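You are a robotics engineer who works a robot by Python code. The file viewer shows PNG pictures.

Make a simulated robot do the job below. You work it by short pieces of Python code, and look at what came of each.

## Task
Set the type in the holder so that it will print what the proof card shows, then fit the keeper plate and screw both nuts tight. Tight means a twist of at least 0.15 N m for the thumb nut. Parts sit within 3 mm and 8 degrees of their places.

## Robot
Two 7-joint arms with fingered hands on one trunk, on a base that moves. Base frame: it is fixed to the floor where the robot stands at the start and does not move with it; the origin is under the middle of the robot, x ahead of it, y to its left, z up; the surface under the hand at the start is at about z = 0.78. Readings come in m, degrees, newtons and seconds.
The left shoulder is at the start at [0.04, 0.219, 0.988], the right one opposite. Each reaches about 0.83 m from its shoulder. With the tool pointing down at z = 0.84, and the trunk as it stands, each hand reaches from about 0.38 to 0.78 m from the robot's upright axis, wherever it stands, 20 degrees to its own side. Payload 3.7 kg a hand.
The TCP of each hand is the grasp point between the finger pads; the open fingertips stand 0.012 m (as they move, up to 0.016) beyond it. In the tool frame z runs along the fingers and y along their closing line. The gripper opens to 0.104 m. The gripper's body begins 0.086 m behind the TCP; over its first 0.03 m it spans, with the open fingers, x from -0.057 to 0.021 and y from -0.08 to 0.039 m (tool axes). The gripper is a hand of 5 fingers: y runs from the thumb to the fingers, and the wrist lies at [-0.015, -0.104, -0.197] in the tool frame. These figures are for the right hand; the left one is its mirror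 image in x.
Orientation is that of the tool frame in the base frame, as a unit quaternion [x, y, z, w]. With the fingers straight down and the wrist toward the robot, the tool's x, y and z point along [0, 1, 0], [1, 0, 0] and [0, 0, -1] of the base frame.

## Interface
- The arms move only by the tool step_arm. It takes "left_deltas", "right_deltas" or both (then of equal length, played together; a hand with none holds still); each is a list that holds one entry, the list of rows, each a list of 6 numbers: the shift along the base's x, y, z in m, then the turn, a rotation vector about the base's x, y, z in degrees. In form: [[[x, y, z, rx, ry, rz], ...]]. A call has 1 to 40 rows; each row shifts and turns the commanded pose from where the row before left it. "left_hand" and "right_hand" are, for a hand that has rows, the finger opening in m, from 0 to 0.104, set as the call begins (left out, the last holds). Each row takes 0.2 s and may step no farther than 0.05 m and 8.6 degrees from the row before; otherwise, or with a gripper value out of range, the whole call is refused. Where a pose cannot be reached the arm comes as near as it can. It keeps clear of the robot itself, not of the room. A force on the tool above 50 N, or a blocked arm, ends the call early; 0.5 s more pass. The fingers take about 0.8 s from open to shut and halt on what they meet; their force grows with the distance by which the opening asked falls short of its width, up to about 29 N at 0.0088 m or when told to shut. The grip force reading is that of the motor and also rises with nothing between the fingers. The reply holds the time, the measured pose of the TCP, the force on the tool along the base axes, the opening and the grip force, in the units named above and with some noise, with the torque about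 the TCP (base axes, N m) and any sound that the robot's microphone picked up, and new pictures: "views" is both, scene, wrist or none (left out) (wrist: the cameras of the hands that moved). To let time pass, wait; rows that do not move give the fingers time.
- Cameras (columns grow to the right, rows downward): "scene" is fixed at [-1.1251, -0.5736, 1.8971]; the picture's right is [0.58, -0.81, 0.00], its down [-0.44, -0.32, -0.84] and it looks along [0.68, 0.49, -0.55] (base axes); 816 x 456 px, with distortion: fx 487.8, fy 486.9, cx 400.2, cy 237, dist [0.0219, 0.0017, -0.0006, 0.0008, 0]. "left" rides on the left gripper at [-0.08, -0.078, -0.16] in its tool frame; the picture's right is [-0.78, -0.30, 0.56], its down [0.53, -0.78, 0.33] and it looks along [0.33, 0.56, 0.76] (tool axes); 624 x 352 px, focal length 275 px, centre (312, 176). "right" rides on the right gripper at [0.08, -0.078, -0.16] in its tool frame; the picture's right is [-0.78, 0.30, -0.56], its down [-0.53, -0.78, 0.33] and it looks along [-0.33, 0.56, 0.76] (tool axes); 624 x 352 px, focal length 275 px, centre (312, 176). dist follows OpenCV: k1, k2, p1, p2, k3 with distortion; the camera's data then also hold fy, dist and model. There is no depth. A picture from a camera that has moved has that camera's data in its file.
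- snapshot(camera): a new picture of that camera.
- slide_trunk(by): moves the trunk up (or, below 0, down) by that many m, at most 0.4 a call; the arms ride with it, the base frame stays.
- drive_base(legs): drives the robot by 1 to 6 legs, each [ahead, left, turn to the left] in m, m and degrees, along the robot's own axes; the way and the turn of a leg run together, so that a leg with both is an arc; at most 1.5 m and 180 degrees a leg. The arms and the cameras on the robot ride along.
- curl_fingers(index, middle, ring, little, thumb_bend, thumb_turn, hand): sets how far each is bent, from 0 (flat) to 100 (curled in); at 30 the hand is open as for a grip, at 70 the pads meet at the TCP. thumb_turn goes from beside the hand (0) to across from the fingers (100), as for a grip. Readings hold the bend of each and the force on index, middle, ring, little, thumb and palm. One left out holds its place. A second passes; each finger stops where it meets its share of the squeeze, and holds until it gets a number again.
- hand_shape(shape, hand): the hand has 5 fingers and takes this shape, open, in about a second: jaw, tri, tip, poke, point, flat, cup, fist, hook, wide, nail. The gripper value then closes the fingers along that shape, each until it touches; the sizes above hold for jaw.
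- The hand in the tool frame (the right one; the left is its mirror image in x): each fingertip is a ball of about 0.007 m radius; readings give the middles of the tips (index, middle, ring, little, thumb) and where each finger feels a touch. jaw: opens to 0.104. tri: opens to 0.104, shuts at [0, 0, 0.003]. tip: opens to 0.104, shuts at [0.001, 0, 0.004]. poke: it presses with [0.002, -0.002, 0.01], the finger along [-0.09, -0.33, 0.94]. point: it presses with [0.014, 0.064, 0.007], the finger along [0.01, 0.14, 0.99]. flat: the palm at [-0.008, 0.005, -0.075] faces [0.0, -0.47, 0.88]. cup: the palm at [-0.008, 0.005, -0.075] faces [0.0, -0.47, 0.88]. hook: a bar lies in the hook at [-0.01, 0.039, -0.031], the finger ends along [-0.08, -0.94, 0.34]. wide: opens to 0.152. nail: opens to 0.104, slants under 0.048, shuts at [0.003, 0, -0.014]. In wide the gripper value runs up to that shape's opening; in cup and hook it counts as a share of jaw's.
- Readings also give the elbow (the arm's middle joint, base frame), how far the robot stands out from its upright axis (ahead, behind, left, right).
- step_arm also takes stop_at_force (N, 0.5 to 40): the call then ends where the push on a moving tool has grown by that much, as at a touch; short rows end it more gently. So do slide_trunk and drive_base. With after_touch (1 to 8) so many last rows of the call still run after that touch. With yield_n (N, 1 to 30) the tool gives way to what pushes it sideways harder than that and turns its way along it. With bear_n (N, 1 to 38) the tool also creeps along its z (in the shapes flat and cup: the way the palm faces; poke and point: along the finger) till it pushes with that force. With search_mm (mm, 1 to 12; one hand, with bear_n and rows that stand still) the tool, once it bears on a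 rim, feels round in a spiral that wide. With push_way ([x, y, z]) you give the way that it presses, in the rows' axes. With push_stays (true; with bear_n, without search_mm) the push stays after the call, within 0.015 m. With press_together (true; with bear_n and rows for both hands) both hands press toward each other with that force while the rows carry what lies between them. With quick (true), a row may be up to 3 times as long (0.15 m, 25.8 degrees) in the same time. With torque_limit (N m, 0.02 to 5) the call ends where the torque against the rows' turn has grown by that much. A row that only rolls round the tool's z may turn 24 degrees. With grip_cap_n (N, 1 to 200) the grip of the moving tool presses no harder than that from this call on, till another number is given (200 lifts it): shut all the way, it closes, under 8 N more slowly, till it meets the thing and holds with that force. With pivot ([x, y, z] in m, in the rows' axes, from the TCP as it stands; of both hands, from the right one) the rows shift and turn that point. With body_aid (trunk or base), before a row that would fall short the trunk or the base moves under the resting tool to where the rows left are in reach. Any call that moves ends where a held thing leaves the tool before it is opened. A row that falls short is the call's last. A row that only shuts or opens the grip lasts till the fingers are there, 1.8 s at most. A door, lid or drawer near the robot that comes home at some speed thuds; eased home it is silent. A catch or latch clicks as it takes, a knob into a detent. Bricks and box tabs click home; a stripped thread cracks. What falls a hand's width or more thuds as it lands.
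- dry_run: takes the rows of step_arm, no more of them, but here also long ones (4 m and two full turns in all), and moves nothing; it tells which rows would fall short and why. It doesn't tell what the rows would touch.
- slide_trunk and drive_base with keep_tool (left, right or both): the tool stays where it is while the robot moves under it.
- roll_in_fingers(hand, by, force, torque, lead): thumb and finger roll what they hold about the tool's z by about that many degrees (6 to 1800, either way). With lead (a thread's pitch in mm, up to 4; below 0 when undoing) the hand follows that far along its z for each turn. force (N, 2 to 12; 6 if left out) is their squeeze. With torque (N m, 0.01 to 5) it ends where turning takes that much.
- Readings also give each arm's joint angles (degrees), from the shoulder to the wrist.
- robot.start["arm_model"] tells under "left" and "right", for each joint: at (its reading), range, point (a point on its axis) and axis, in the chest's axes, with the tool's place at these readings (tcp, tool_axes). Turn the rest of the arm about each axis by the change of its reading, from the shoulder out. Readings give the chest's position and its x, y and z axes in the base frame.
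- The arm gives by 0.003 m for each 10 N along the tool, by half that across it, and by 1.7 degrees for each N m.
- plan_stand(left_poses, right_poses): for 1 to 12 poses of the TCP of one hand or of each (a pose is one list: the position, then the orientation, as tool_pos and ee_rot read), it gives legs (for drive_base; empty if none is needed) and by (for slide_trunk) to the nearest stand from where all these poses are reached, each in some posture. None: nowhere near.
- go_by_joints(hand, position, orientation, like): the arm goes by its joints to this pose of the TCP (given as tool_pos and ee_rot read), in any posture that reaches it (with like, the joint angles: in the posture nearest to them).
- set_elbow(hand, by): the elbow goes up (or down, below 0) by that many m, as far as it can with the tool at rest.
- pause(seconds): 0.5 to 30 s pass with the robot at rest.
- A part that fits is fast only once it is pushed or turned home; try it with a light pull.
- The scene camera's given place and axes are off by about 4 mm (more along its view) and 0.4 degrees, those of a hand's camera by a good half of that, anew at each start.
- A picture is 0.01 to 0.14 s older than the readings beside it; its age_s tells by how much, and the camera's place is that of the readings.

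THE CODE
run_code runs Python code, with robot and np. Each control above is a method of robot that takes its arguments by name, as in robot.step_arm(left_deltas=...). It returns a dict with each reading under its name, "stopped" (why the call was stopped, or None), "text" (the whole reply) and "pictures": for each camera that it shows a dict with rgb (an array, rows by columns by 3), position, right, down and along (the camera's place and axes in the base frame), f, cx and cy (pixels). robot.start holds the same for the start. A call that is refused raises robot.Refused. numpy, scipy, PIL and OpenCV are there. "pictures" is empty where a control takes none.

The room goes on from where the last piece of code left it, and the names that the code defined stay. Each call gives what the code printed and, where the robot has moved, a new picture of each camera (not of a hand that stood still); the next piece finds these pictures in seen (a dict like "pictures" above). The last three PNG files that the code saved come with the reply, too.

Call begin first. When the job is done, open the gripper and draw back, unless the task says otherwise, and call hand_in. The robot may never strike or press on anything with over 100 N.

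Request:
begin()

```text
The code runs in /workdir/runs/start0.
t: 0.0
left_tool_pos: [0.4636, 0.2065, 1.0577]
left_ee_rot: [0.708, 0.707, -0.001, 0.0]
left_contact_force: [0.6, 0.2, -0.6]
left_torque: [-0.03, 0.01, -0.01]
left_gripper_width: 0.1035
left_grasp_force: 0.1
left_shape: jaw
left_bend: [30.0, 30.0, 30.0, 30.0, 30.0, 97.0]
left_finger forces: [0.0, 0.0, 0.0, 0.0, 0.1, 0.0]
left_fingertips: [[-0.0066, 0.0583, 0.0026], [0.0106, 0.0596, 0.0036], [0.028, 0.0603, 0.0], [0.0427, 0.0574, -0.0188], [0.0001, -0.059, 0.0022]]
left_joint angles: [-16.1, 142.9, 41.8, 101.7, 116.3, -63.6, 45.9]
left_elbow: [0.1282, 0.3988, 1.2366]
right_tool_pos: [0.4309, -0.1337, 1.0215]
right_ee_rot: [0.707, 0.707, 0.0, 0.0]
right_contact_force: [-0.5, -0.3, 0.3]
right_torque: [0.01, -0.02, -0.02]
right_gripper_width: 0.1037
right_grasp_force: 0.1
right_shape: jaw
right_bend: [30.0, 30.0, 30.0, 30.0, 30.0, 97.0]
right_finger forces: [0.0, 0.1, 0.0, 0.1, 0.0, 0.0]
right_fingertips: [[0.0057, 0.0581, 0.003], [-0.0106, 0.0598, 0.0042], [-0.0274, 0.0593, -0.0001], [-0.0423, 0.0569, -0.019], [-0.0005, -0.0586, 0.0021]]
right_joint angles: [103.5, 36.4, -57.8, 112.2, -101.9, 112.8, -111.9]
right_elbow: [0.2937, -0.3939, 1.0585]
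trunk travel left (down, up): [-0.225, 0.246]
robot x, y, heading: [0.001, -0.0007, -0.1]
stands out: [0.54, 0.428, 0.479, 0.468]
chest position: [0.001, 0.0007, 0.9885]
chest axes: [[1.0, 0.0, -0.001], [0.0, 1.0, -0.0002], [0.001, 0.0002, 1.0]]
at 0 s; pictures: scene, right, left
```

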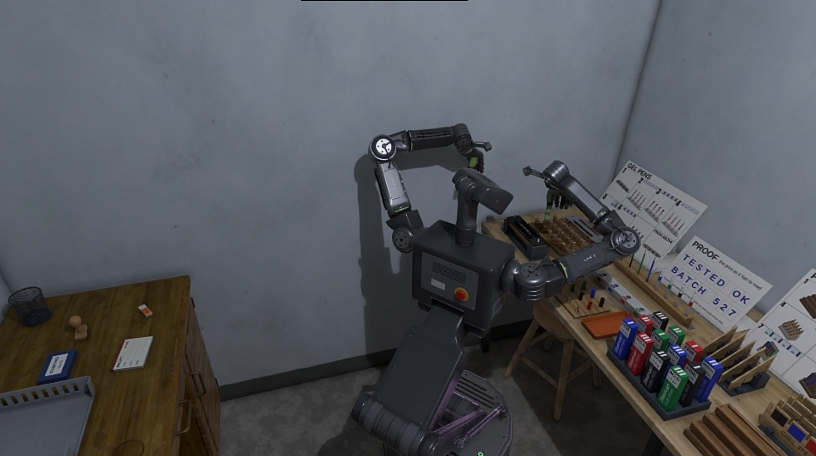

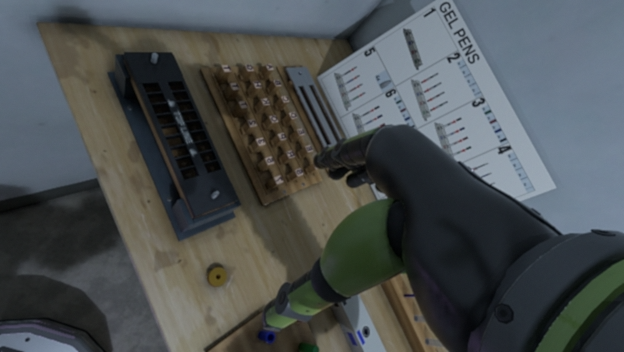

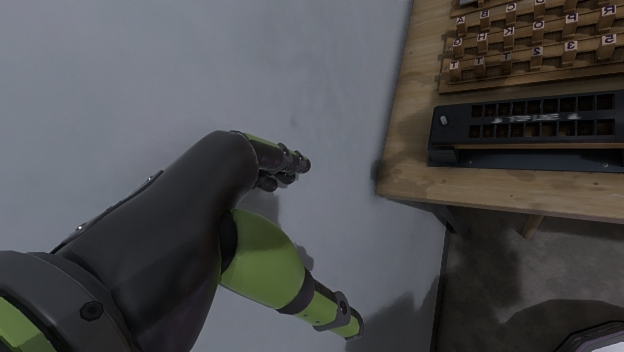

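```python
import numpy as np, cv2
from PIL import Image
print(robot.start.keys())
for k,v in robot.start['pictures'].items():
    print(k,{a:b for a,b in v.items() if a!='rgb'})
def save(name,rgb,box=None,s=2):
    im=Image.fromarray(rgb)
    if box: im=im.crop(box)
    im=im.resize((int(im.width*s),int(im.height*s)),Image.LANCZOS); im.save(name)
P=robot.start['pictures']
save('a.png',P['scene']['rgb'],(470,130,816,456),4)
save('b.png',P['right']['rgb'],(0,0,400,352),3)
save('c.png',P['left']['rgb'],(370,0,624,230),4)
print(robot.start['arm_model'])
```

```text
dict_keys(['stopped', 'text', 't', 'left_tool_pos', 'left_ee_rot', 'left_contact_force', 'left_torque', 'left_gripper_width', 'left_grasp_force', 'left_shape', 'left_bend', 'left_finger forces', 'left_fingertips', 'left_joint angles', 'left_elbow', 'right_tool_pos', 'right_ee_rot', 'right_contact_force', 'right_torque', 'right_gripper_width', 'right_grasp_force', 'right_shape', 'right_bend', 'right_finger forces', 'right_fingertips', 'right_joint angles', 'right_elbow', 'trunk travel left (down, up)', 'robot x, y, heading', 'stands out', 'chest position', 'chest axes', 'pictures', 'arm_model'])
scene {'position': array([-1.1251, -0.5736,  1.8971]), 'right': array([ 0.5828, -0.8126,  0.    ]), 'down': array([-0.4443, -0.3186, -0.8373]), 'along': array([ 0.6804,  0.488 , -0.5467]), 'f': 487.8, 'cx': 400.2, 'cy': 237.0, 'fy': 486.9, 'dist': array([ 0.0219,  0.0017, -0.0006,  0.0008,  0.    ]), 'model': 'radial', 'age_s': 0.048}
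right {'position': array([ 0.3514, -0.0543,  1.1829]), 'right': array([ 0.295 , -0.7761,  0.5574]), 'down': array([-0.7772, -0.5343, -0.3325]), 'along': array([ 0.5558, -0.3351, -0.7607]), 'f': 275.3, 'cx': 312.0, 'cy': 176.0, 'age_s': 0.041}
left {'position': array([0.386 , 0.126 , 1.2168]), 'right': array([-0.2951, -0.7762, -0.5571]), 'down': array([-0.7767,  0.5345, -0.3331]), 'along': array([ 0.5563,  0.3345, -0.7606]), 'f': 275.3, 'cx': 312.0, 'cy': 176.0, 'age_s': 0.026}
{'left': {'at': [-16.1, 142.88, 41.77, 101.74, 116.27, -63.57, 45.91], 'range': [[-66.0, 170.0], [-23.0, 147.0], [-147.0, 147.0], [2.0, 144.0], [-164.0, 164.0], [-115.0, 115.0], [-172.0, 172.0]], 'point': [[0.0391, 0.1504, 0.0007], [0.0391, 0.219, 0.0007], [0.06, 0.2764, 0.0736], [0.1255, 0.3997, 0.2474], [0.205, 0.3491, 0.265], [0.3574, 0.2211, 0.2691], [0.3906, 0.2211, 0.2252]], 'axis': [[0.0, -1.0, -0.0002], [0.961, 0.0001, -0.2764], [-0.2204, -0.6033, -0.7665], [0.5158, 0.5948, -0.6165], [-0.7657, 0.6429, -0.0204], [-0.5728, -0.696, -0.4329], [-0.6028, -0.0003, 0.7979]], 'slides': [False, False, False, False, False, False, False], 'tcp': [0.4621, 0.2062, 0.072], 'tool_axes': [[-0.0003, 1.0, 0.0001], [1.0, 0.0003, 0.0012], [0.0012, 0.0001, -1.0]]}, 'right': {'at': [103.54, 36.38, -57.83, 112.17, -101.87, 112.8, -111.92], 'range': [[-66.0, 170.0], [-23.0, 147.0], [-147.0, 147.0], [2.0, 144.0], [-164.0, 164.0], [-115.0, 115.0], [-172.0, 172.0]], 'point': [[0.0391, -0.1508, 0.0006], [0.0391, -0.2193, 0.0006], [0.1135, -0.2758, 0.0186], [0.2946, -0.3938, 0.0733], [0.3156, -0.3196, 0.13], [0.3237, -0.1494, 0.233], [0.3569, -0.1494, 0.1892]], 'axis': [[0.0, -1.0, -0.0002], [0.235, 0.0002, -0.972], [0.7826, -0.5931, 0.1891], [-0.5058, -0.4288, 0.7485], [0.0408, 0.8548, 0.5173], [-0.7392, 0.3742, -0.56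], [0.6039, 0.0003, -0.797]], 'slides': [False, False, False, False, False, False, False], 'tcp': [0.4287, -0.1343, 0.0361], 'tool_axes': [[0.0005, 1.0, 0.0007], [1.0, -0.0006, 0.0027], [0.0027, 0.0007, -1.0]]}}
at 0 s; pictures: a.png, b.png, c.png
```

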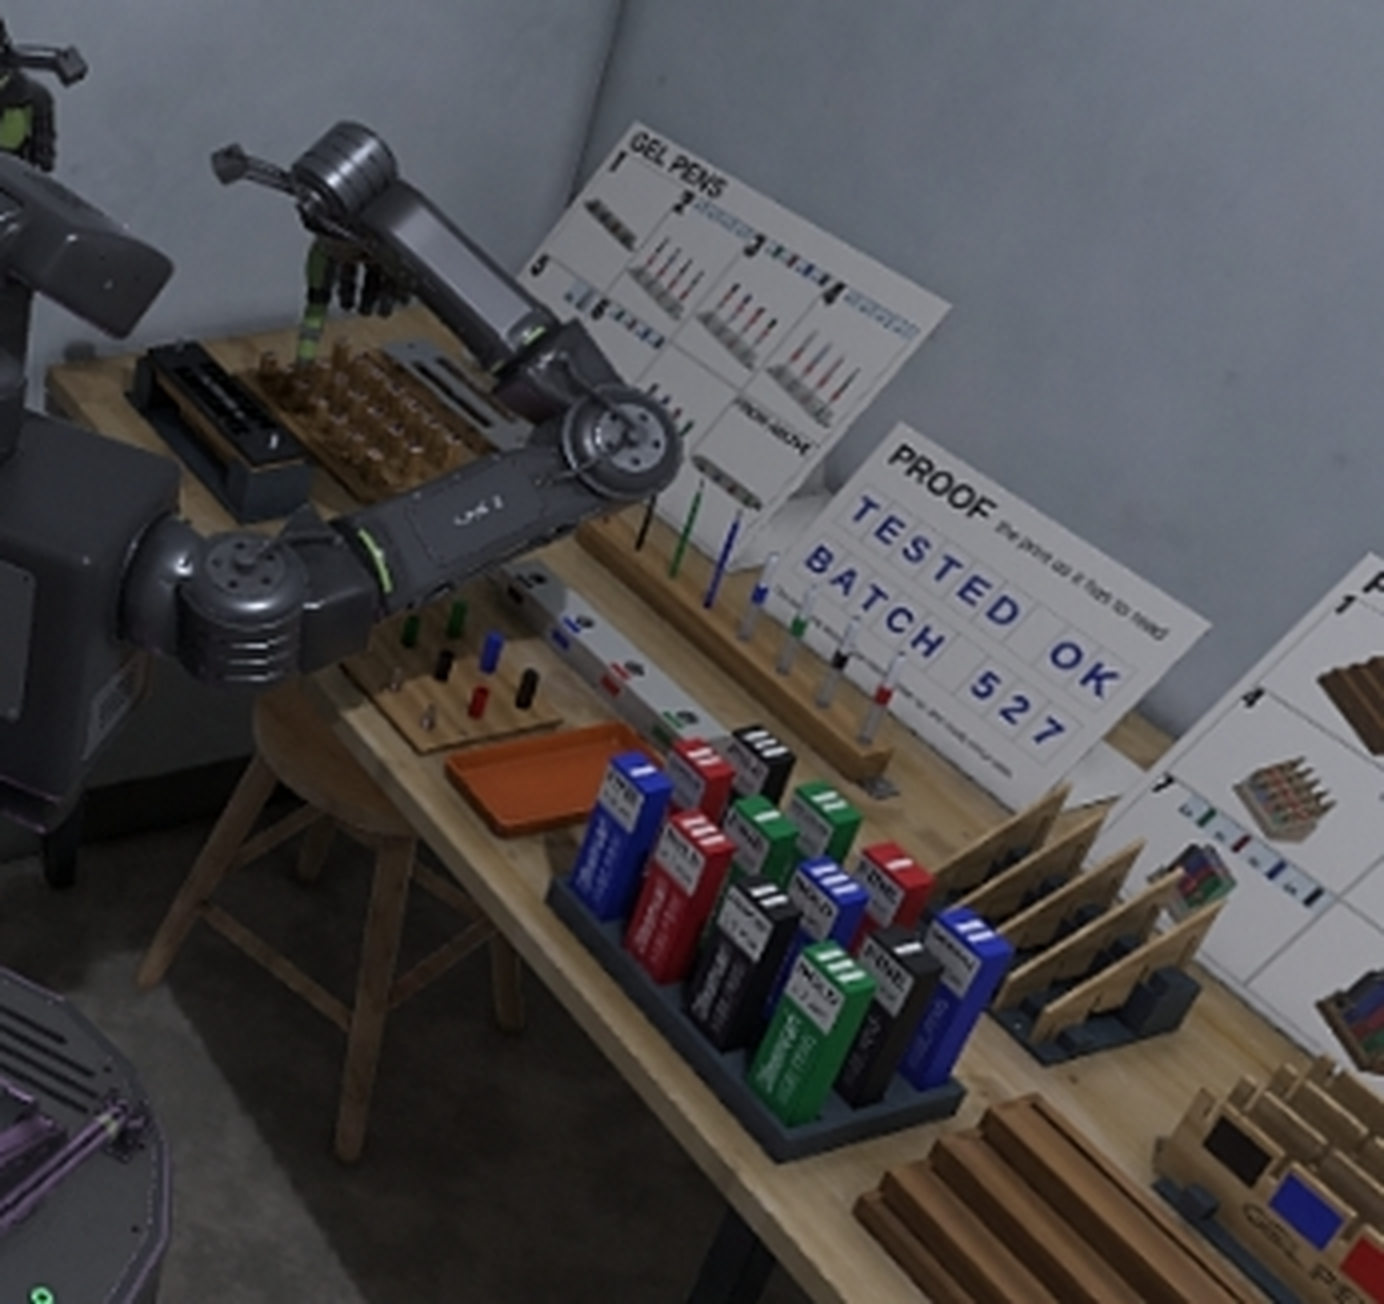

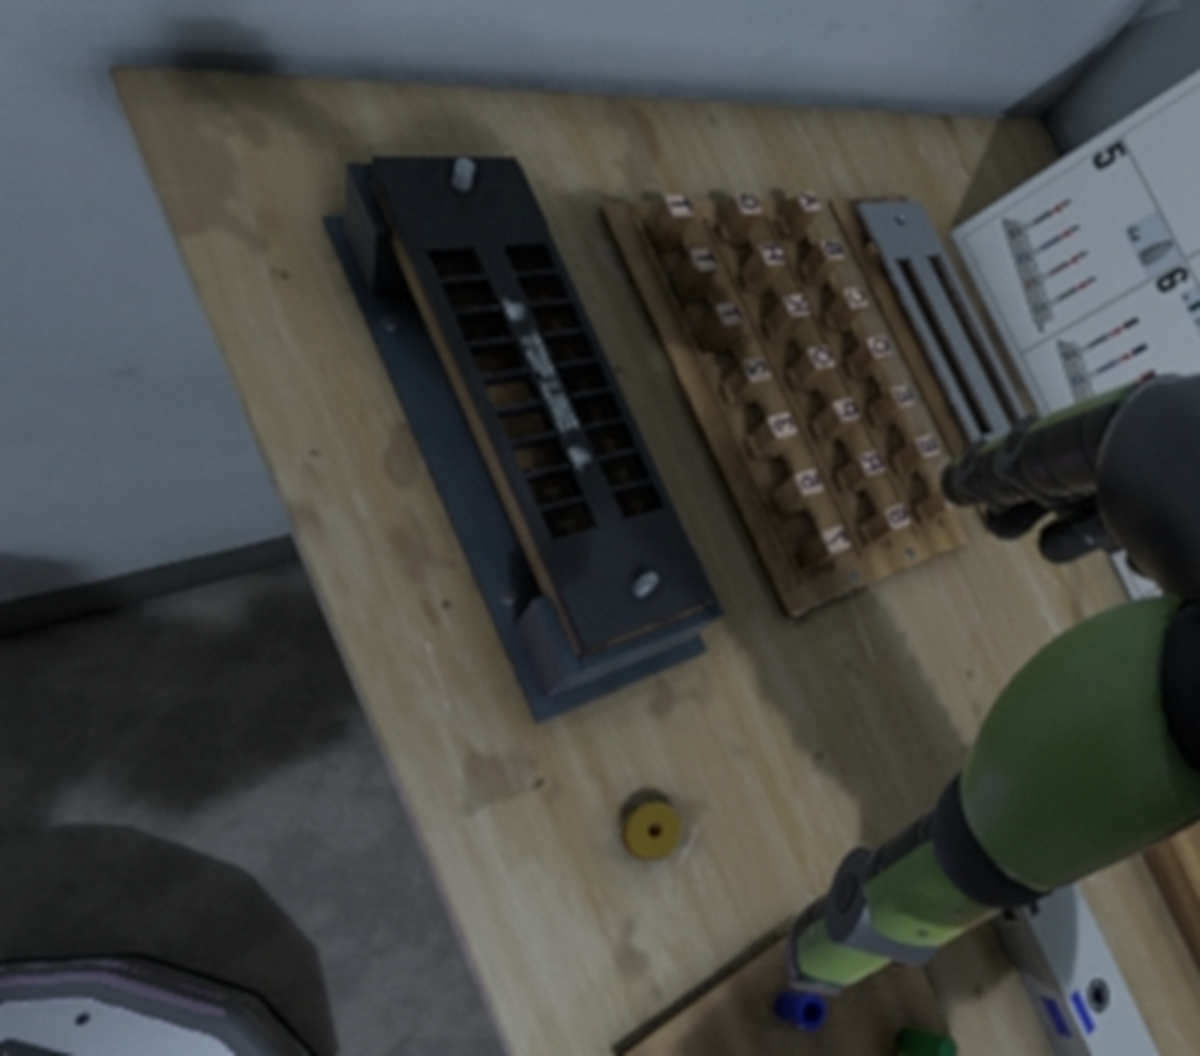

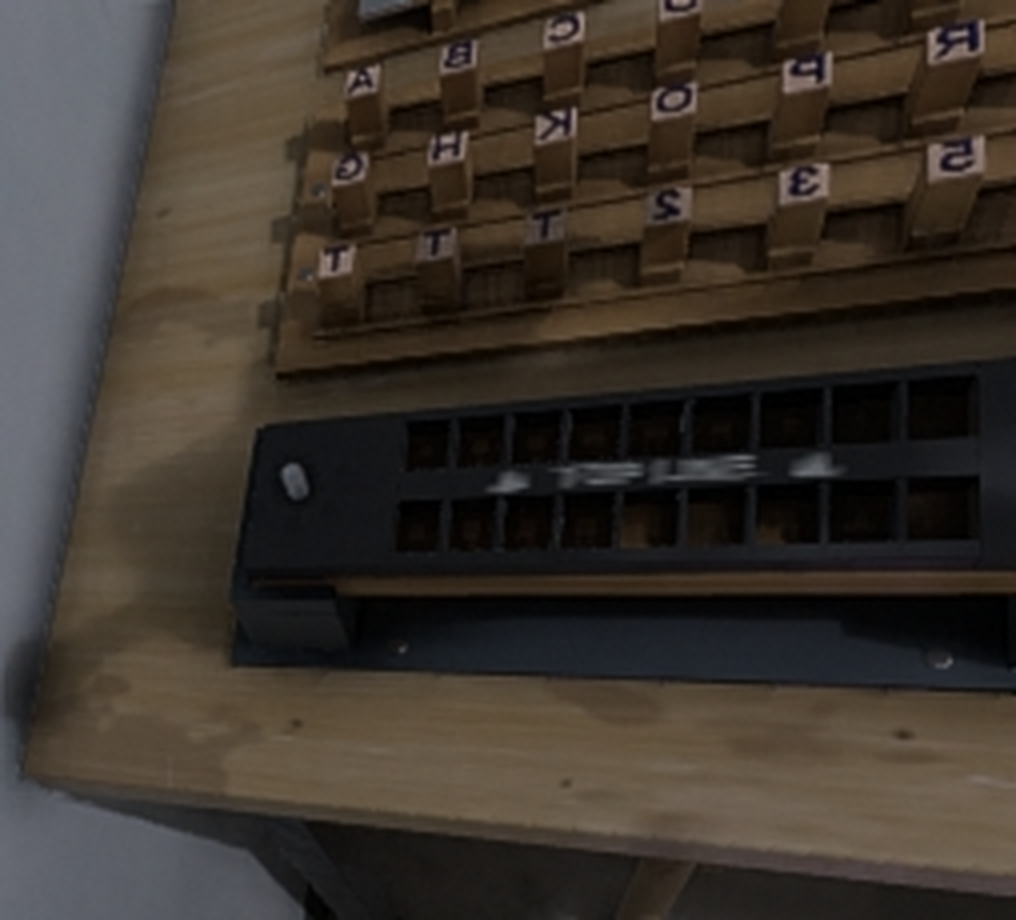

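```python
from scipy.spatial.transform import Rotation as Rot
def ray(c,u,v):
    d=c['along']+c['right']*(u-c['cx'])/c['f']+c['down']*(v-c['cy'])/c.get('fy',c['f'])
    return d/np.linalg.norm(d)
def bp(c,u,v,z):
    d=ray(c,u,v); t=(z-c['position'][2])/d[2]; return c['position']+t*d
def proj(c,p):
    p=np.asarray(p,float); q=p-c['position']
    z=q@c['along']; return np.stack([c['cx']+c['f']*(q@c['right'])/z, c['cy']+c.get('fy',c['f'])*(q@c['down'])/z],-1)
def tri(obs):
    A=np.zeros((3,3));b=np.zeros(3)
    for c,u,v in obs:
        d=ray(c,u,v);M=np.eye(3)-np.outer(d,d);A+=M;b+=M@c['position']
    p=np.linalg.solve(A,b)
    return p,[np.round(proj(c,p)-[u,v],1) for c,u,v in obs]
def ortho(c,z,x0,x1,y0,y1,res=0.0005,name=None,grid=0.05,gain=1.0):
    # picture: up = +x, left = +y
    xs=np.arange(x1,x0,-res);ys=np.arange(y1,y0,-res)
    X,Y=np.meshgrid(xs,ys,indexing='ij')
    Pp=np.stack([X,Y,np.full_like(X,z)],-1)
    uv=proj(c,Pp).astype(np.float32)
    im=cv2.remap(c['rgb'],uv[...,0],uv[...,1],cv2.INTER_CUBIC)
    im=np.clip(im.astype(float)*gain,0,255).astype(np.uint8)
    if grid:
        for x in np.arange(np.ceil(x0/grid)*grid,x1,grid):
            r=int(round((x1-x)/res)); cv2.line(im,(0,r),(12,r),(255,255,0),1); cv2.putText(im,'%.3f'%x,(14,r+4),0,0.4,(255,255,0),1)
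            for y in np.arange(np.ceil(y0/grid)*grid,y1,grid):
                cc=int(round((y1-y)/res)); cv2.drawMarker(im,(cc,r),(0,255,255),cv2.MARKER_CROSS,5,1)
        for y in np.arange(np.ceil(y0/grid)*grid,y1,grid):
            cc=int(round((y1-y)/res)); cv2.line(im,(cc,0),(cc,12),(255,255,0),1); cv2.putText(im,'%.3f'%y,(cc-20,24),0,0.4,(255,255,0),1)
    if name: Image.fromarray(im).save(name)
    return im
R=P['right'];L=P['left']
print('stud L',tri([(R,463/3,166/3),(L,370+292/4,472/4)]))
print('table corner',tri([(R,112/3,68/3),(L,370+22/4,775/4)]))
print('T',tri([(R,678/3,205/3),(L,370+337/4,260/4)]))
print('A',tri([(R,808/3,202/3),(L,370+362/4,80/4)]))
print('5',tri([(R,807/3,482/3),(L,370+955/4,157/4)]))
print('holder corner',tri([(R,517/3,158/3),(L,370+260/4,428/4)]))
ortho(R,0.78,0.25,0.9,-0.45,0.35,0.0007,'a.png',gain=1.4)
ortho(L,0.78,0.25,0.9,-0.45,0.35,0.0007,'b.png',gain=1.4)
save('c.png',P['scene']['rgb'],(650,225,790,345),8)
```

```text
stud L (array([0.61060022, 0.06878612, 0.84842116]), [array([-0.7,  0.5]), array([-0.2, -0.7])])
table corner (array([0.60797092, 0.2207254 , 0.76058244]), [array([-1.7,  0.8]), array([-0.4, -1.2])])
T (array([ 7.06685231e-01, -1.53728822e-04,  8.09232060e-01]), [array([-0.4,  0.3]), array([-0.1, -0.5])])
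A (array([ 0.78024664, -0.05625355,  0.80657331]), [array([-0.2,  0.1]), array([-0. , -0.3])])
5 (array([ 0.60048493, -0.1372216 ,  0.80776775]), [array([-0.4,  0.4]), array([-0.1, -0.8])])
holder corner (array([0.64788078, 0.06395461, 0.82844281]), [array([-1.1,  0.8]), array([-0.4, -1.2])])
at 0 s; pictures: a.png, b.png, c.png
```

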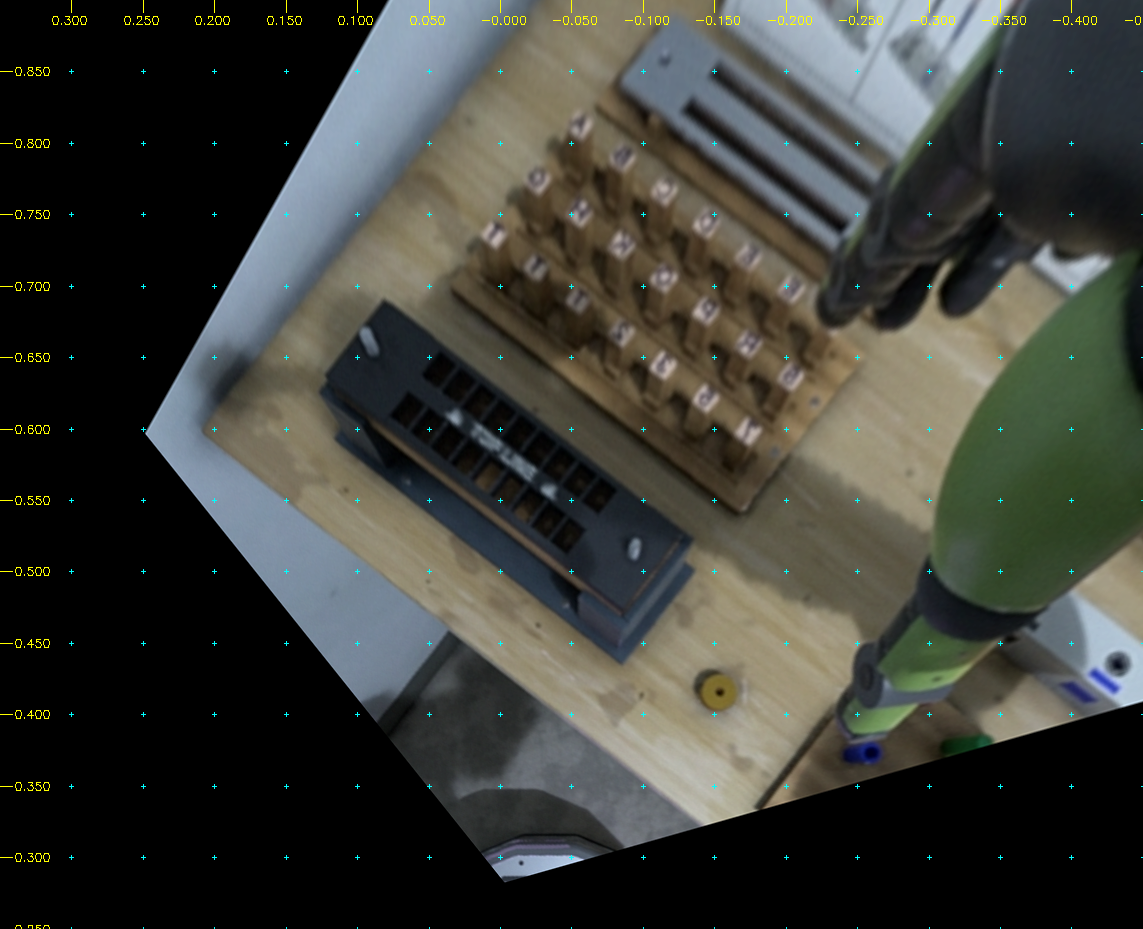

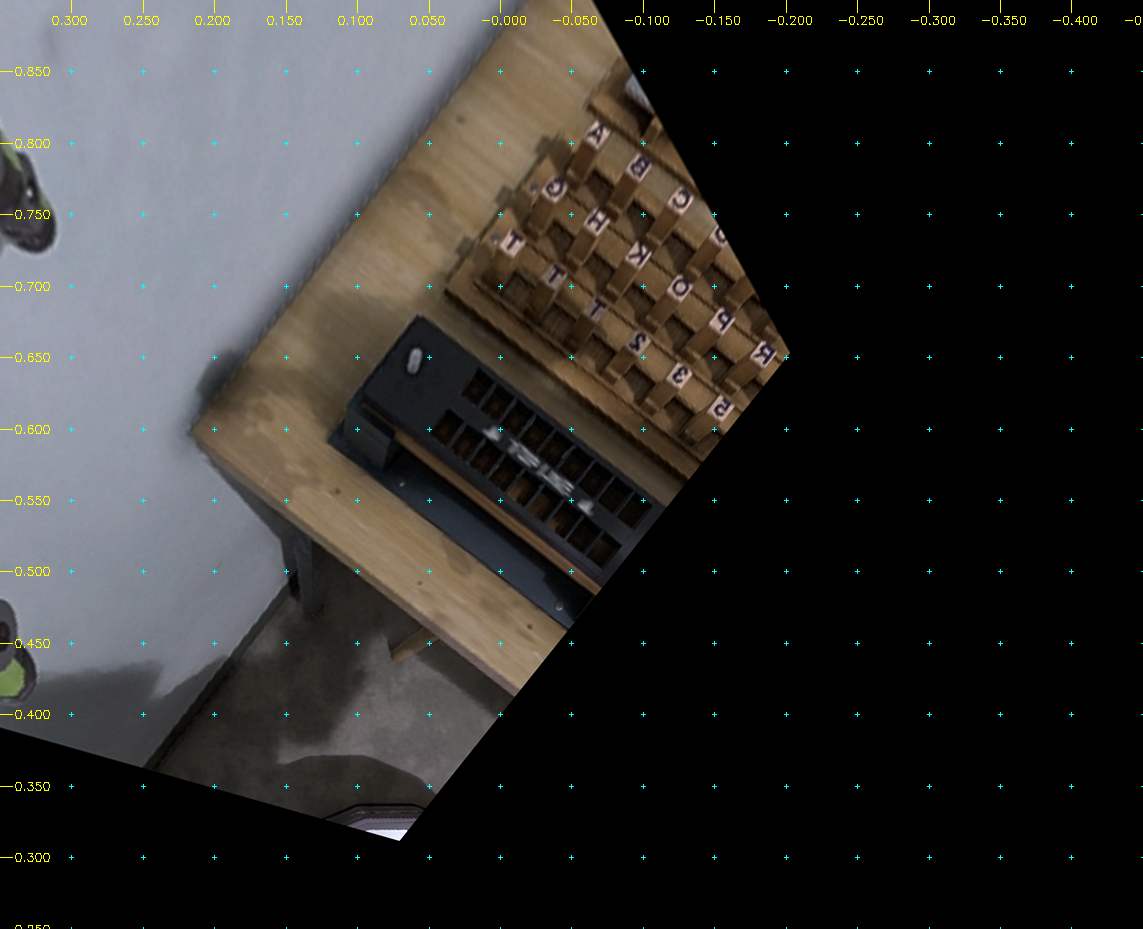

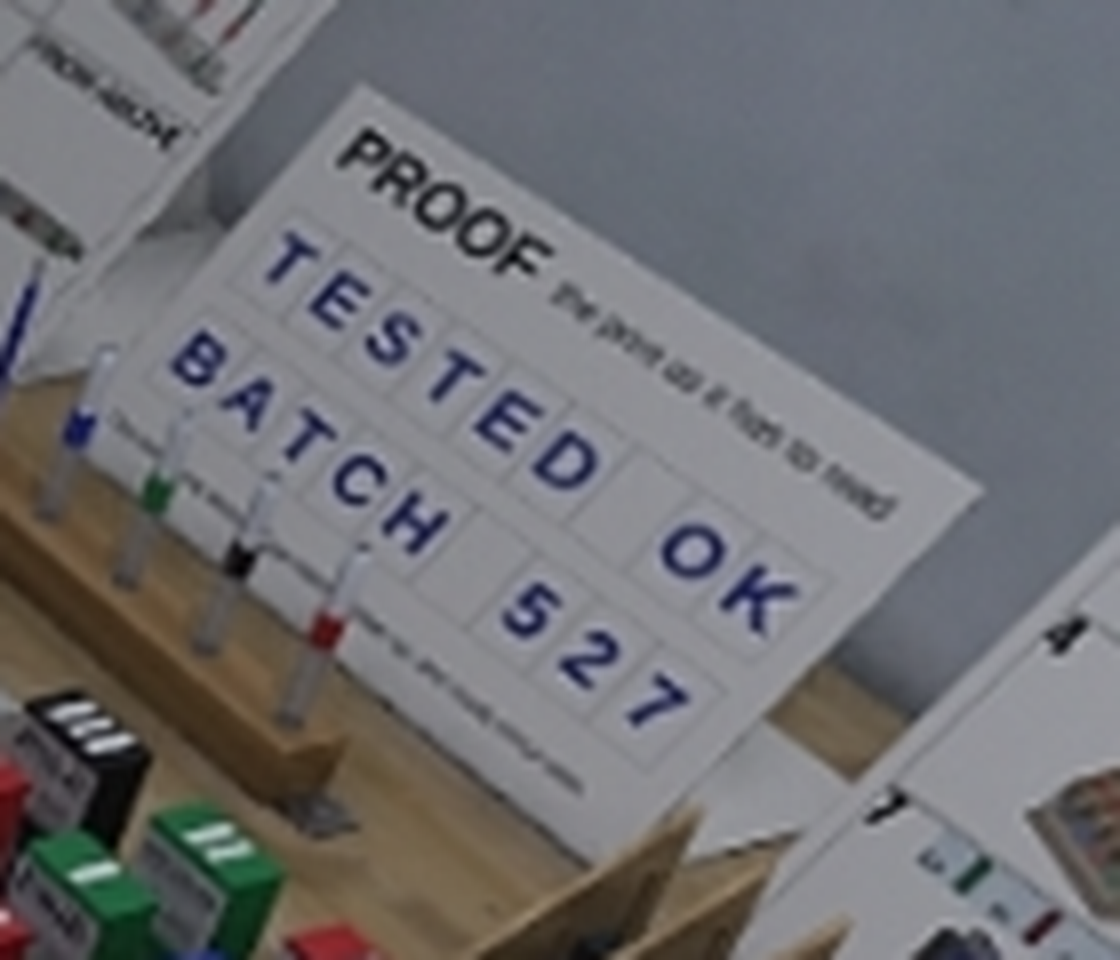

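```python
import time, pickle
YAW=-38.2
def setframe(y):
    global YAW,F,Lf
    YAW=y;F=np.array([np.cos(np.radians(y)),np.sin(np.radians(y)),0]);Lf=np.array([-F[1],F[0],0])
setframe(YAW)
Z=np.array([0,0,1.])
def W(f,l,z): return f*F+l*Lf+z*Z
def B(p): p=np.asarray(p); return np.array([p@F,p@Lf,p[2]])
R0=Rot.from_matrix(np.array([[0,1,0],[1,0,0],[0,0,-1.]]).T)
def down(yaw=0,pitch=0,roll=0):
    # yaw rel. to bench; pitch>0: fingers lean forward ; roll>0: fingers lean to the left
    return Rot.from_euler('z',YAW+yaw,degrees=True)*Rot.from_euler('x',roll,degrees=True)*Rot.from_euler('y',-pitch,degrees=True)*R0
last=robot.start
def pose(h='right'): return np.array(last[h+'_tool_pos']),Rot.from_quat(last[h+'_ee_rot'])
def rows_to(p0,r0,p,r,step=0.04,astep=7.5,nmin=1):
    d=np.asarray(p)-p0; rv=(r*r0.inv()).as_rotvec(degrees=True)
    n=max(nmin,int(np.ceil(np.linalg.norm(d)/step)),int(np.ceil(np.linalg.norm(rv)/astep)))
    return [list(map(float,np.r_[d/n,rv/n]))]*n
def rep(h='right'):
    p,r=pose(h)
    print('t=%.1f'%last['t'],h,'B',np.round(B(p),4),'F',np.round(B(last[h+'_contact_force']),1),'w',last[h+'_gripper_width'],'g',last[h+'_grasp_force'],'elbowB',np.round(B(last[h+'_elbow']),3),'stop:',last['stopped'])
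def do(fn,**k):
    global last
    r=fn(**k)
    if 'right_tool_pos' in r or 'left_tool_pos' in r:
        n=dict(last); n.update(r); last=n
    return r
def step(rows,h='right',grip=None,**k):
    a={h+'_deltas':[[list(map(float,x)) for x in rows]]}
    if grip is not None: a[h+'_hand']=float(grip)
    return do(robot.step_arm,**a,**k)
def move(p,r=None,h='right',grip=None,stp=0.04,astep=7.5,hold=0,quiet=False,**k):
    p0,r0=pose(h)
    if r is None: r=r0
    rows=rows_to(p0,r0,p,r,stp,astep)+[[0]*6]*hold
    o=step(rows,h,grip,**k)
    if not quiet: rep(h)
    return o
def dry(p,r,h='right'):
    p0,r0=pose(h)
    o=robot.dry_run(**{h+'_deltas':[rows_to(p0,r0,p,r)]}); print(o['text']); return o
S=P['scene']
print('proof corner',B(bp(S,723.7,333,0.77)))
print('nut',B(bp(R,653/3,830/3,0.785)))
print('table corner',B([0.608,0.2207,0.76]))
rep('right');rep('left')
dry(W(0.48,0.10,1.0),down())
```

```text
proof corner [ 0.80054015 -0.3290803   0.77      ]
nut [0.42005968 0.13666066 0.785     ]
table corner [0.34131826 0.54943092 0.76      ]
t=0.0 right B [0.4213 0.1614 1.0215] F [-0.2 -0.5  0.3] w 0.1037 g 0.1 elbowB [ 0.474 -0.128  1.058] stop: None
t=0.0 left B [0.2366 0.449  1.0577] F [ 0.3  0.5 -0.6] w 0.1035 g 0.1 elbowB [-0.146  0.393  1.237] stop: None
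every row is in reach
right fingertips at the last pose, as now bent (base frame): [[0.487, -0.25, 0.999], [0.478, -0.264, 0.998], [0.467, -0.277, 1.002], [0.456, -0.288, 1.021], [0.392, -0.182, 1.0]]
at 0 s; pictures: scene
```

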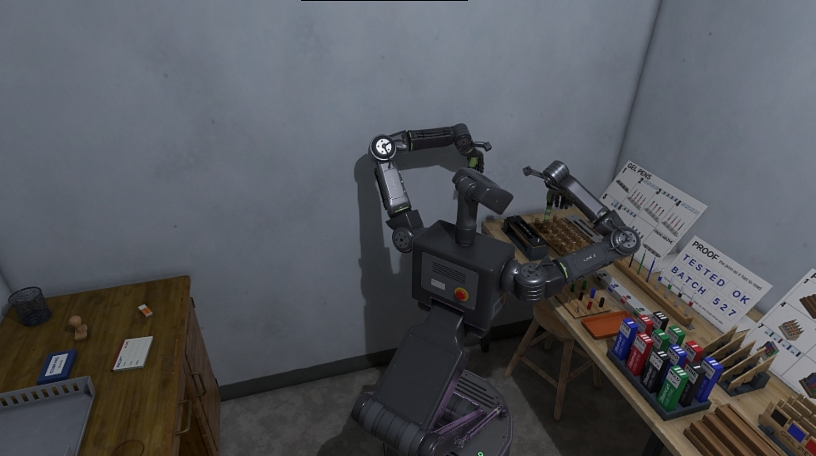

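```python
o=move(W(0.46,0.08,1.0),down(),views='wrist')
V={}
V['a']=o['pictures']['right']
print(o['text'])
save('a.png',V['a']['rgb'],None,2.5)
```

```text
t=2.2 right B [0.4599 0.0789 1.0003] F [ 0.2  0.5 -0.9] w 0.1037 g 0.0 elbowB [ 0.452 -0.202  1.113] stop: None
t: 2.2
left_tool_pos: [0.4633, 0.2063, 1.0578]
left_ee_rot: [0.708, 0.707, -0.001, -0.001]
left_contact_force: [0.5, -0.4, 0.6]
left_torque: [-0.02, -0.02, 0.01]
left_gripper_width: 0.1035
left_grasp_force: 0.1
left_shape: jaw
left_bend: [30.0, 30.0, 30.0, 30.0, 30.0, 97.0]
left_finger forces: [0.1, 0.0, 0.0, 0.1, 0.0, 0.1]
left_fingertips: [[-0.0066, 0.0583, 0.0026], [0.0106, 0.0596, 0.0036], [0.028, 0.0603, 0.0], [0.0427, 0.0574, -0.0188], [0.0001, -0.059, 0.0022]]
left_joint angles: [-16.1, 142.8, 41.7, 101.8, 116.2, -63.5, 45.9]
left_elbow: [0.1282, 0.3988, 1.2366]
right_tool_pos: [0.4102, -0.2224, 1.0003]
right_ee_rot: [0.899, 0.437, 0.002, 0.0]
right_contact_force: [0.5, 0.3, -0.9]
right_torque: [-0.02, -0.02, 0.01]
right_gripper_width: 0.1037
right_grasp_force: 0.0
right_shape: jaw
right_bend: [30.0, 30.0, 30.0, 30.0, 30.0, 97.0]
right_finger forces: [0.0, 0.1, 0.0, 0.0, 0.0, 0.0]
right_fingertips: [[0.0057, 0.0581, 0.003], [-0.0106, 0.0598, 0.0042], [-0.0274, 0.0593, -0.0001], [-0.0423, 0.0569, -0.019], [-0.0005, -0.0586, 0.0021]]
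right_joint angles: [122.8, 47.3, -84.8, 117.7, -93.6, 115.7, -79.2]
right_elbow: [0.23, -0.4382, 1.1128]
right joints allow a turn about the tool's z of: [100.0, -80.0]
trunk travel left (down, up): [-0.225, 0.246]
robot x, y, heading: [0.001, -0.0007, -0.1]
stands out: [0.54, 0.428, 0.479, 0.504]
chest position: [0.0003, -0.0008, 0.9887]
chest axes: [[1.0, 0.0, -0.0007], [0.0, 1.0, 0.0001], [0.0007, -0.0001, 1.0]]
at 2 s; pictures: scene, right, a.png
```

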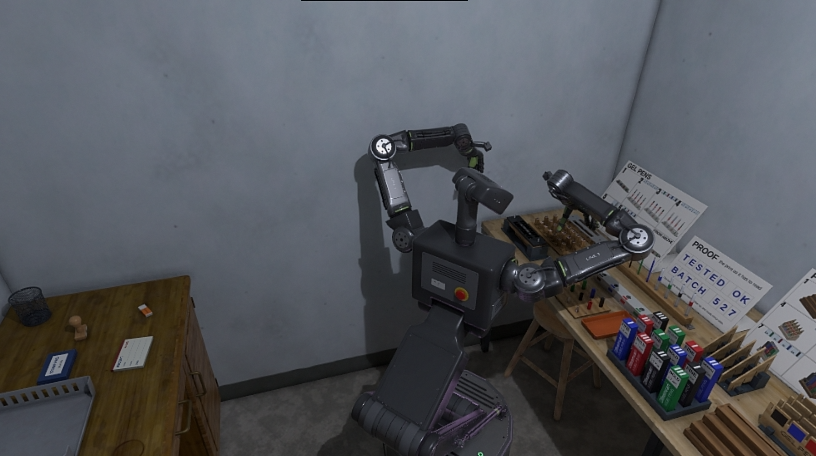

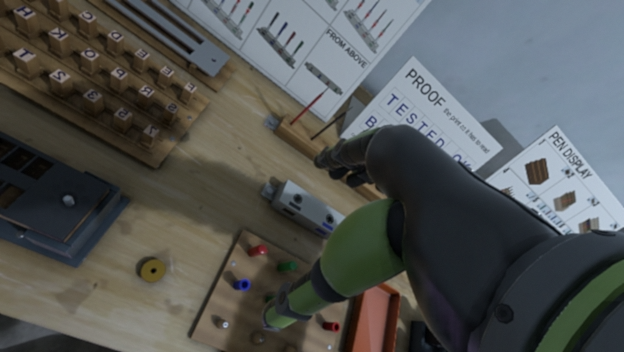

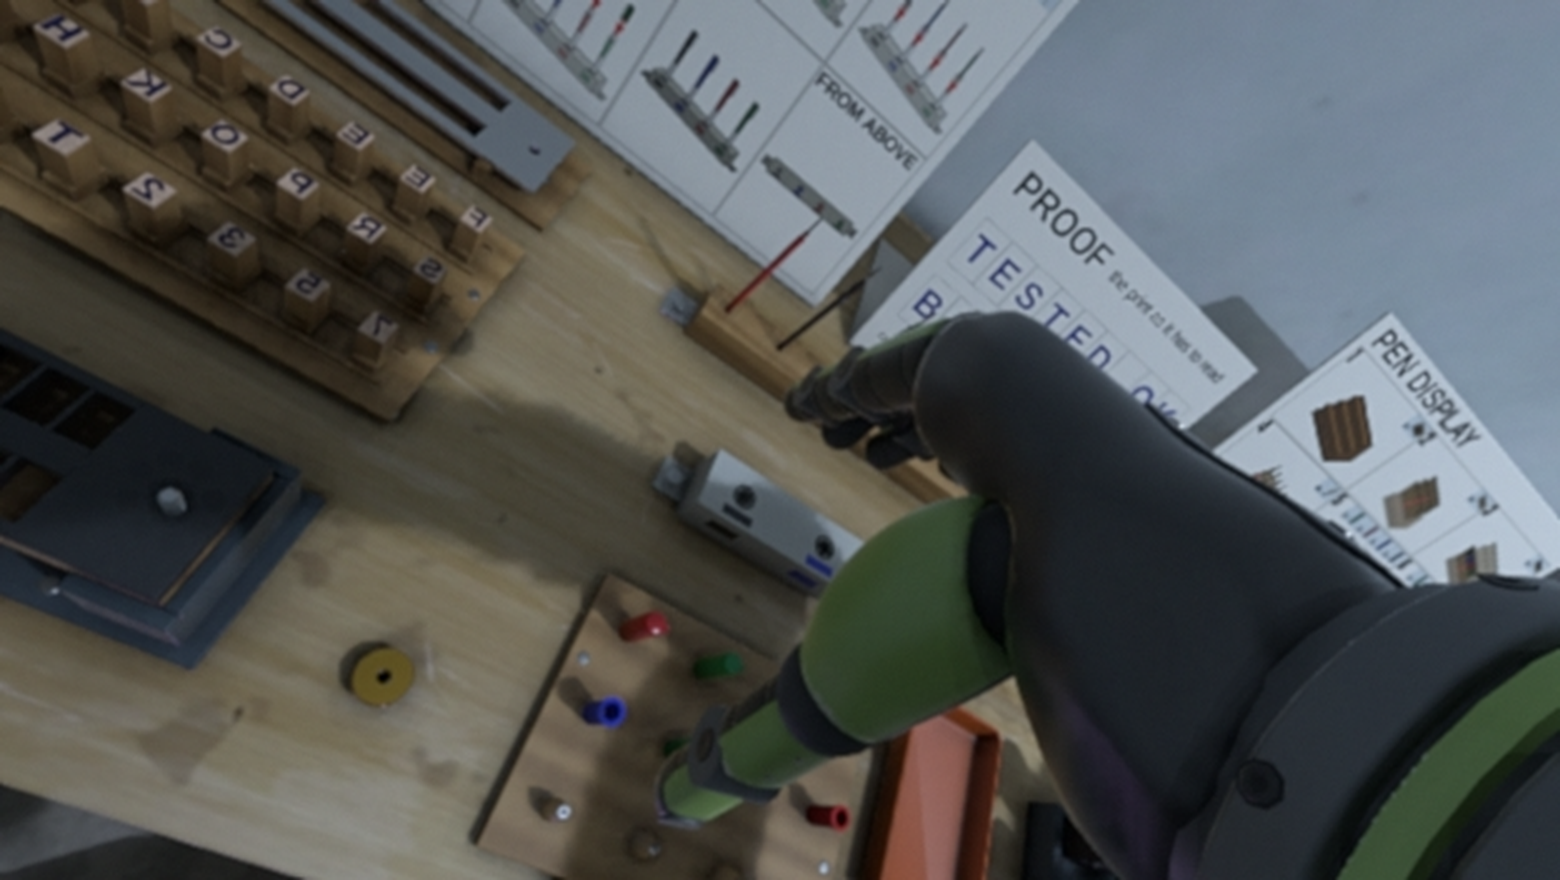

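```python
print('nut',tri([(R,653/3,830/3),(V['a'],383/2.5,677/2.5)]))
print('stud R',tri([(R,650/3,578/3),(V['a'],170/2.5,500/2.5)]))
print('7',tri([(R,835/3,541/3),(V['a'],379/2.5,327/2.5)]))
dry(W(0.50,-0.22,1.03),down(-20,15))
```

```text
nut (array([ 0.41297622, -0.14992581,  0.79506947]), [array([0. , 0.1]), array([-0., -0.])])
stud R (array([ 0.48372696, -0.08705338,  0.86409626]), [array([0. , 0.7]), array([-0.8, -0.8])])
7 (array([ 0.57298977, -0.16246119,  0.81943388]), [array([ 0. , -0.3]), array([0.3, 0.3])])
right hand would fall short: row 5, 6, 7, 8 (row 5: joint 1, 6 at its end (1 is at the shoulder); short by 0.017 m and 1.0 degrees; another posture of the arm reaches the last pose; with body_aid the robot looks for a place from which the rows are in reach)
right fingertips at the last pose, as now bent (base frame): [[0.291, -0.527, 1.043], [0.277, -0.537, 1.043], [0.262, -0.545, 1.047], [0.246, -0.547, 1.064], [0.227, -0.434, 1.014]]
at 2 s; pictures: scene
```

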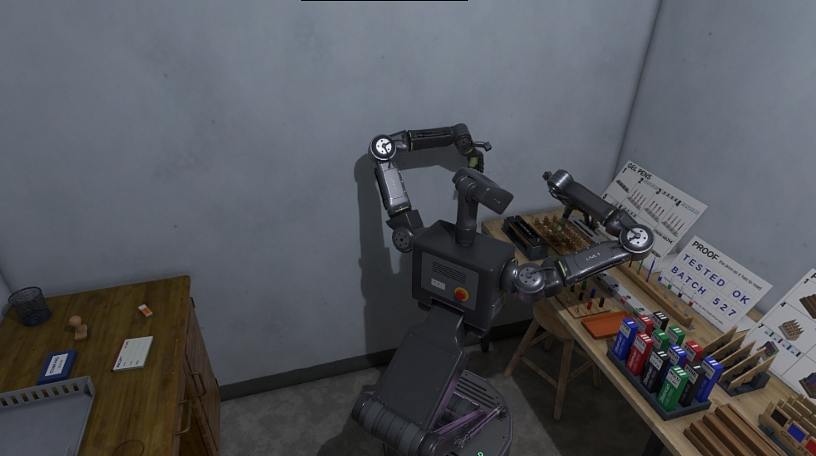

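```python
o=dry(W(0.60,-0.15,1.03),down(-25,15))
if 'every row' in o['text']:
    o=move(W(0.60,-0.15,1.03),down(-25,15),views='wrist')
    V['b']=o['pictures']['right']; save('a.png',V['b']['rgb'],None,2.5)
```

```text
every row is in reach
right fingertips at the last pose, as now bent (base frame): [[0.409, -0.536, 1.043], [0.395, -0.545, 1.042], [0.379, -0.552, 1.046], [0.363, -0.552, 1.064], [0.353, -0.438, 1.014]]
t=4.7 right B [ 0.6013 -0.1464  1.0319] F [-0.6 -0.6  0.4] w 0.1035 g 0.1 elbowB [ 0.389 -0.354  1.075] stop: None
at 5 s; pictures: scene, right, a.png
```

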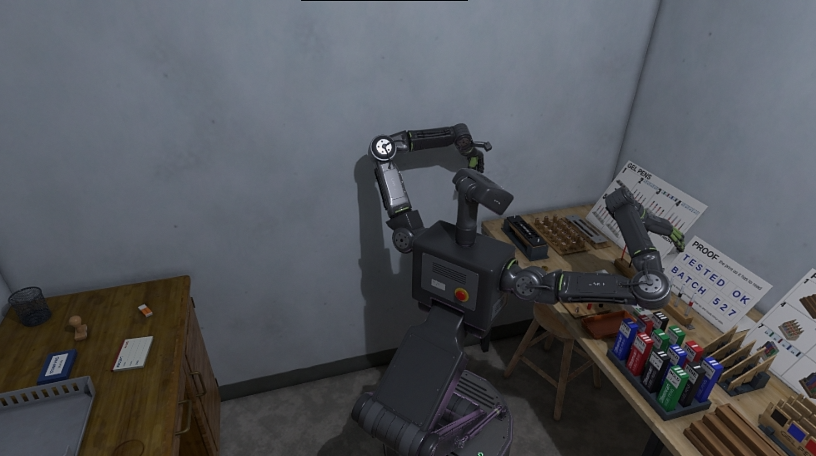

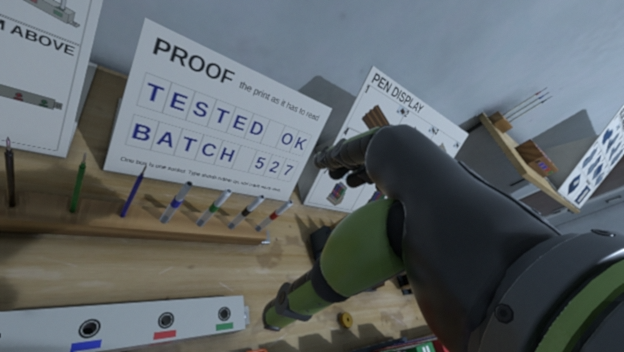

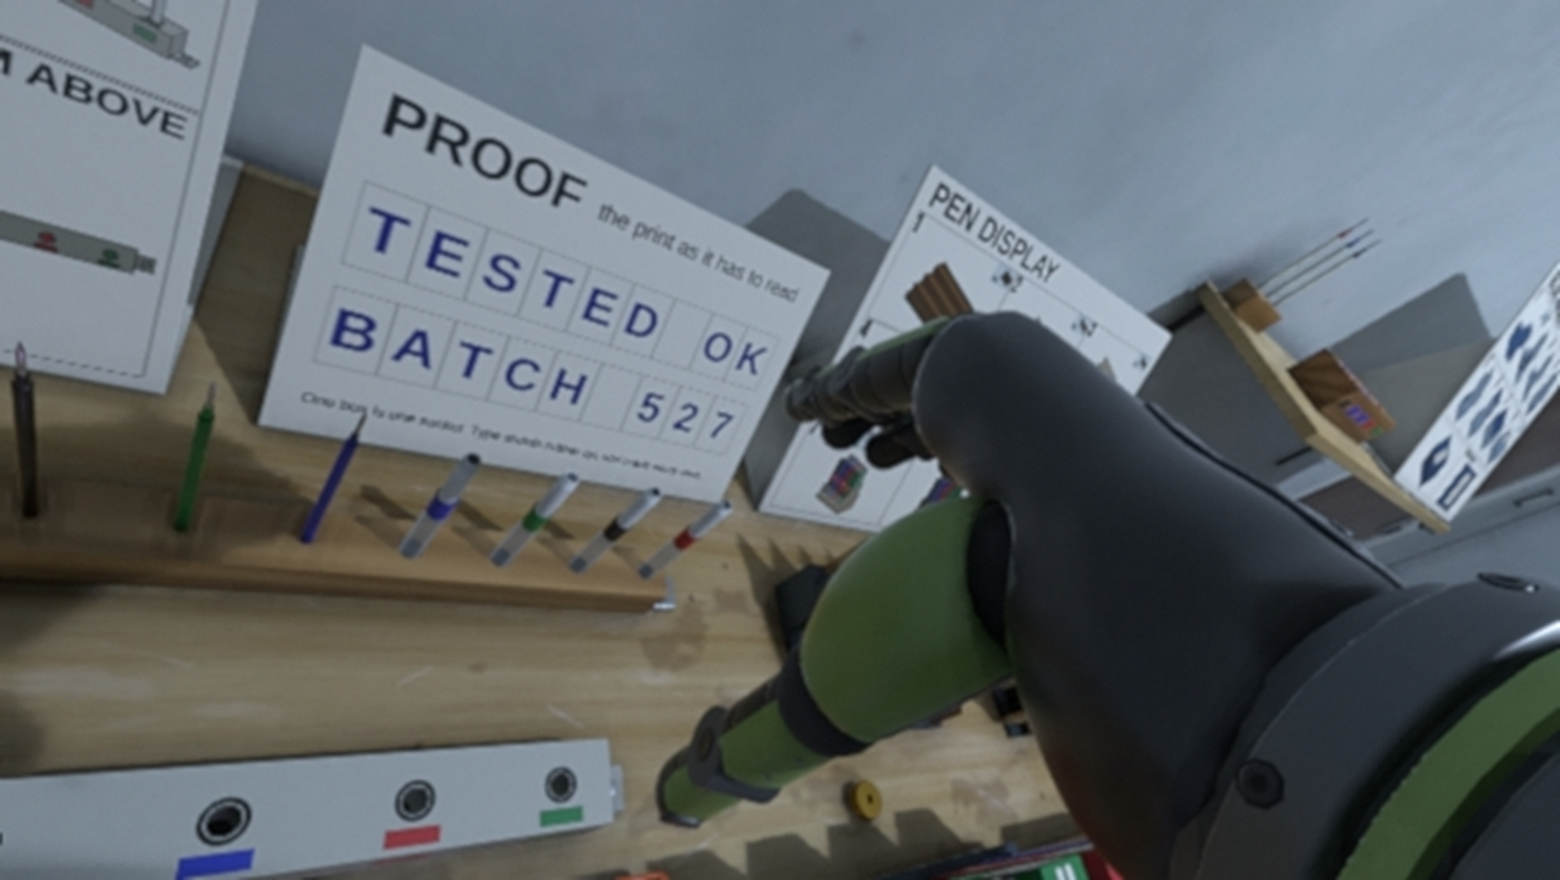

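```python
print('nut2',B(bp(V['b'],867/2.5,799/2.5,0.795)))
save('b.png',V['b']['rgb'],(100,140,300,210),7)
o=dry(W(0.60,-0.36,1.03),down(-35,0))
```

```text
nut2 [ 0.56228931 -0.41297482  0.795     ]
right hand would fall short: row 2, 3, 4, 5, 6 (row 2: joint 1, 6 at its end (1 is at the shoulder); short by 0.037 m and 3.0 degrees; another posture of the arm reaches the last pose; with body_aid the robot looks for a place from which the rows are in reach)
right fingertips at the last pose, as now bent (base frame): [[0.268, -0.709, 1.026], [0.252, -0.715, 1.025], [0.235, -0.72, 1.03], [0.22, -0.722, 1.049], [0.228, -0.599, 1.027]]
at 5 s; pictures: scene, b.png
```

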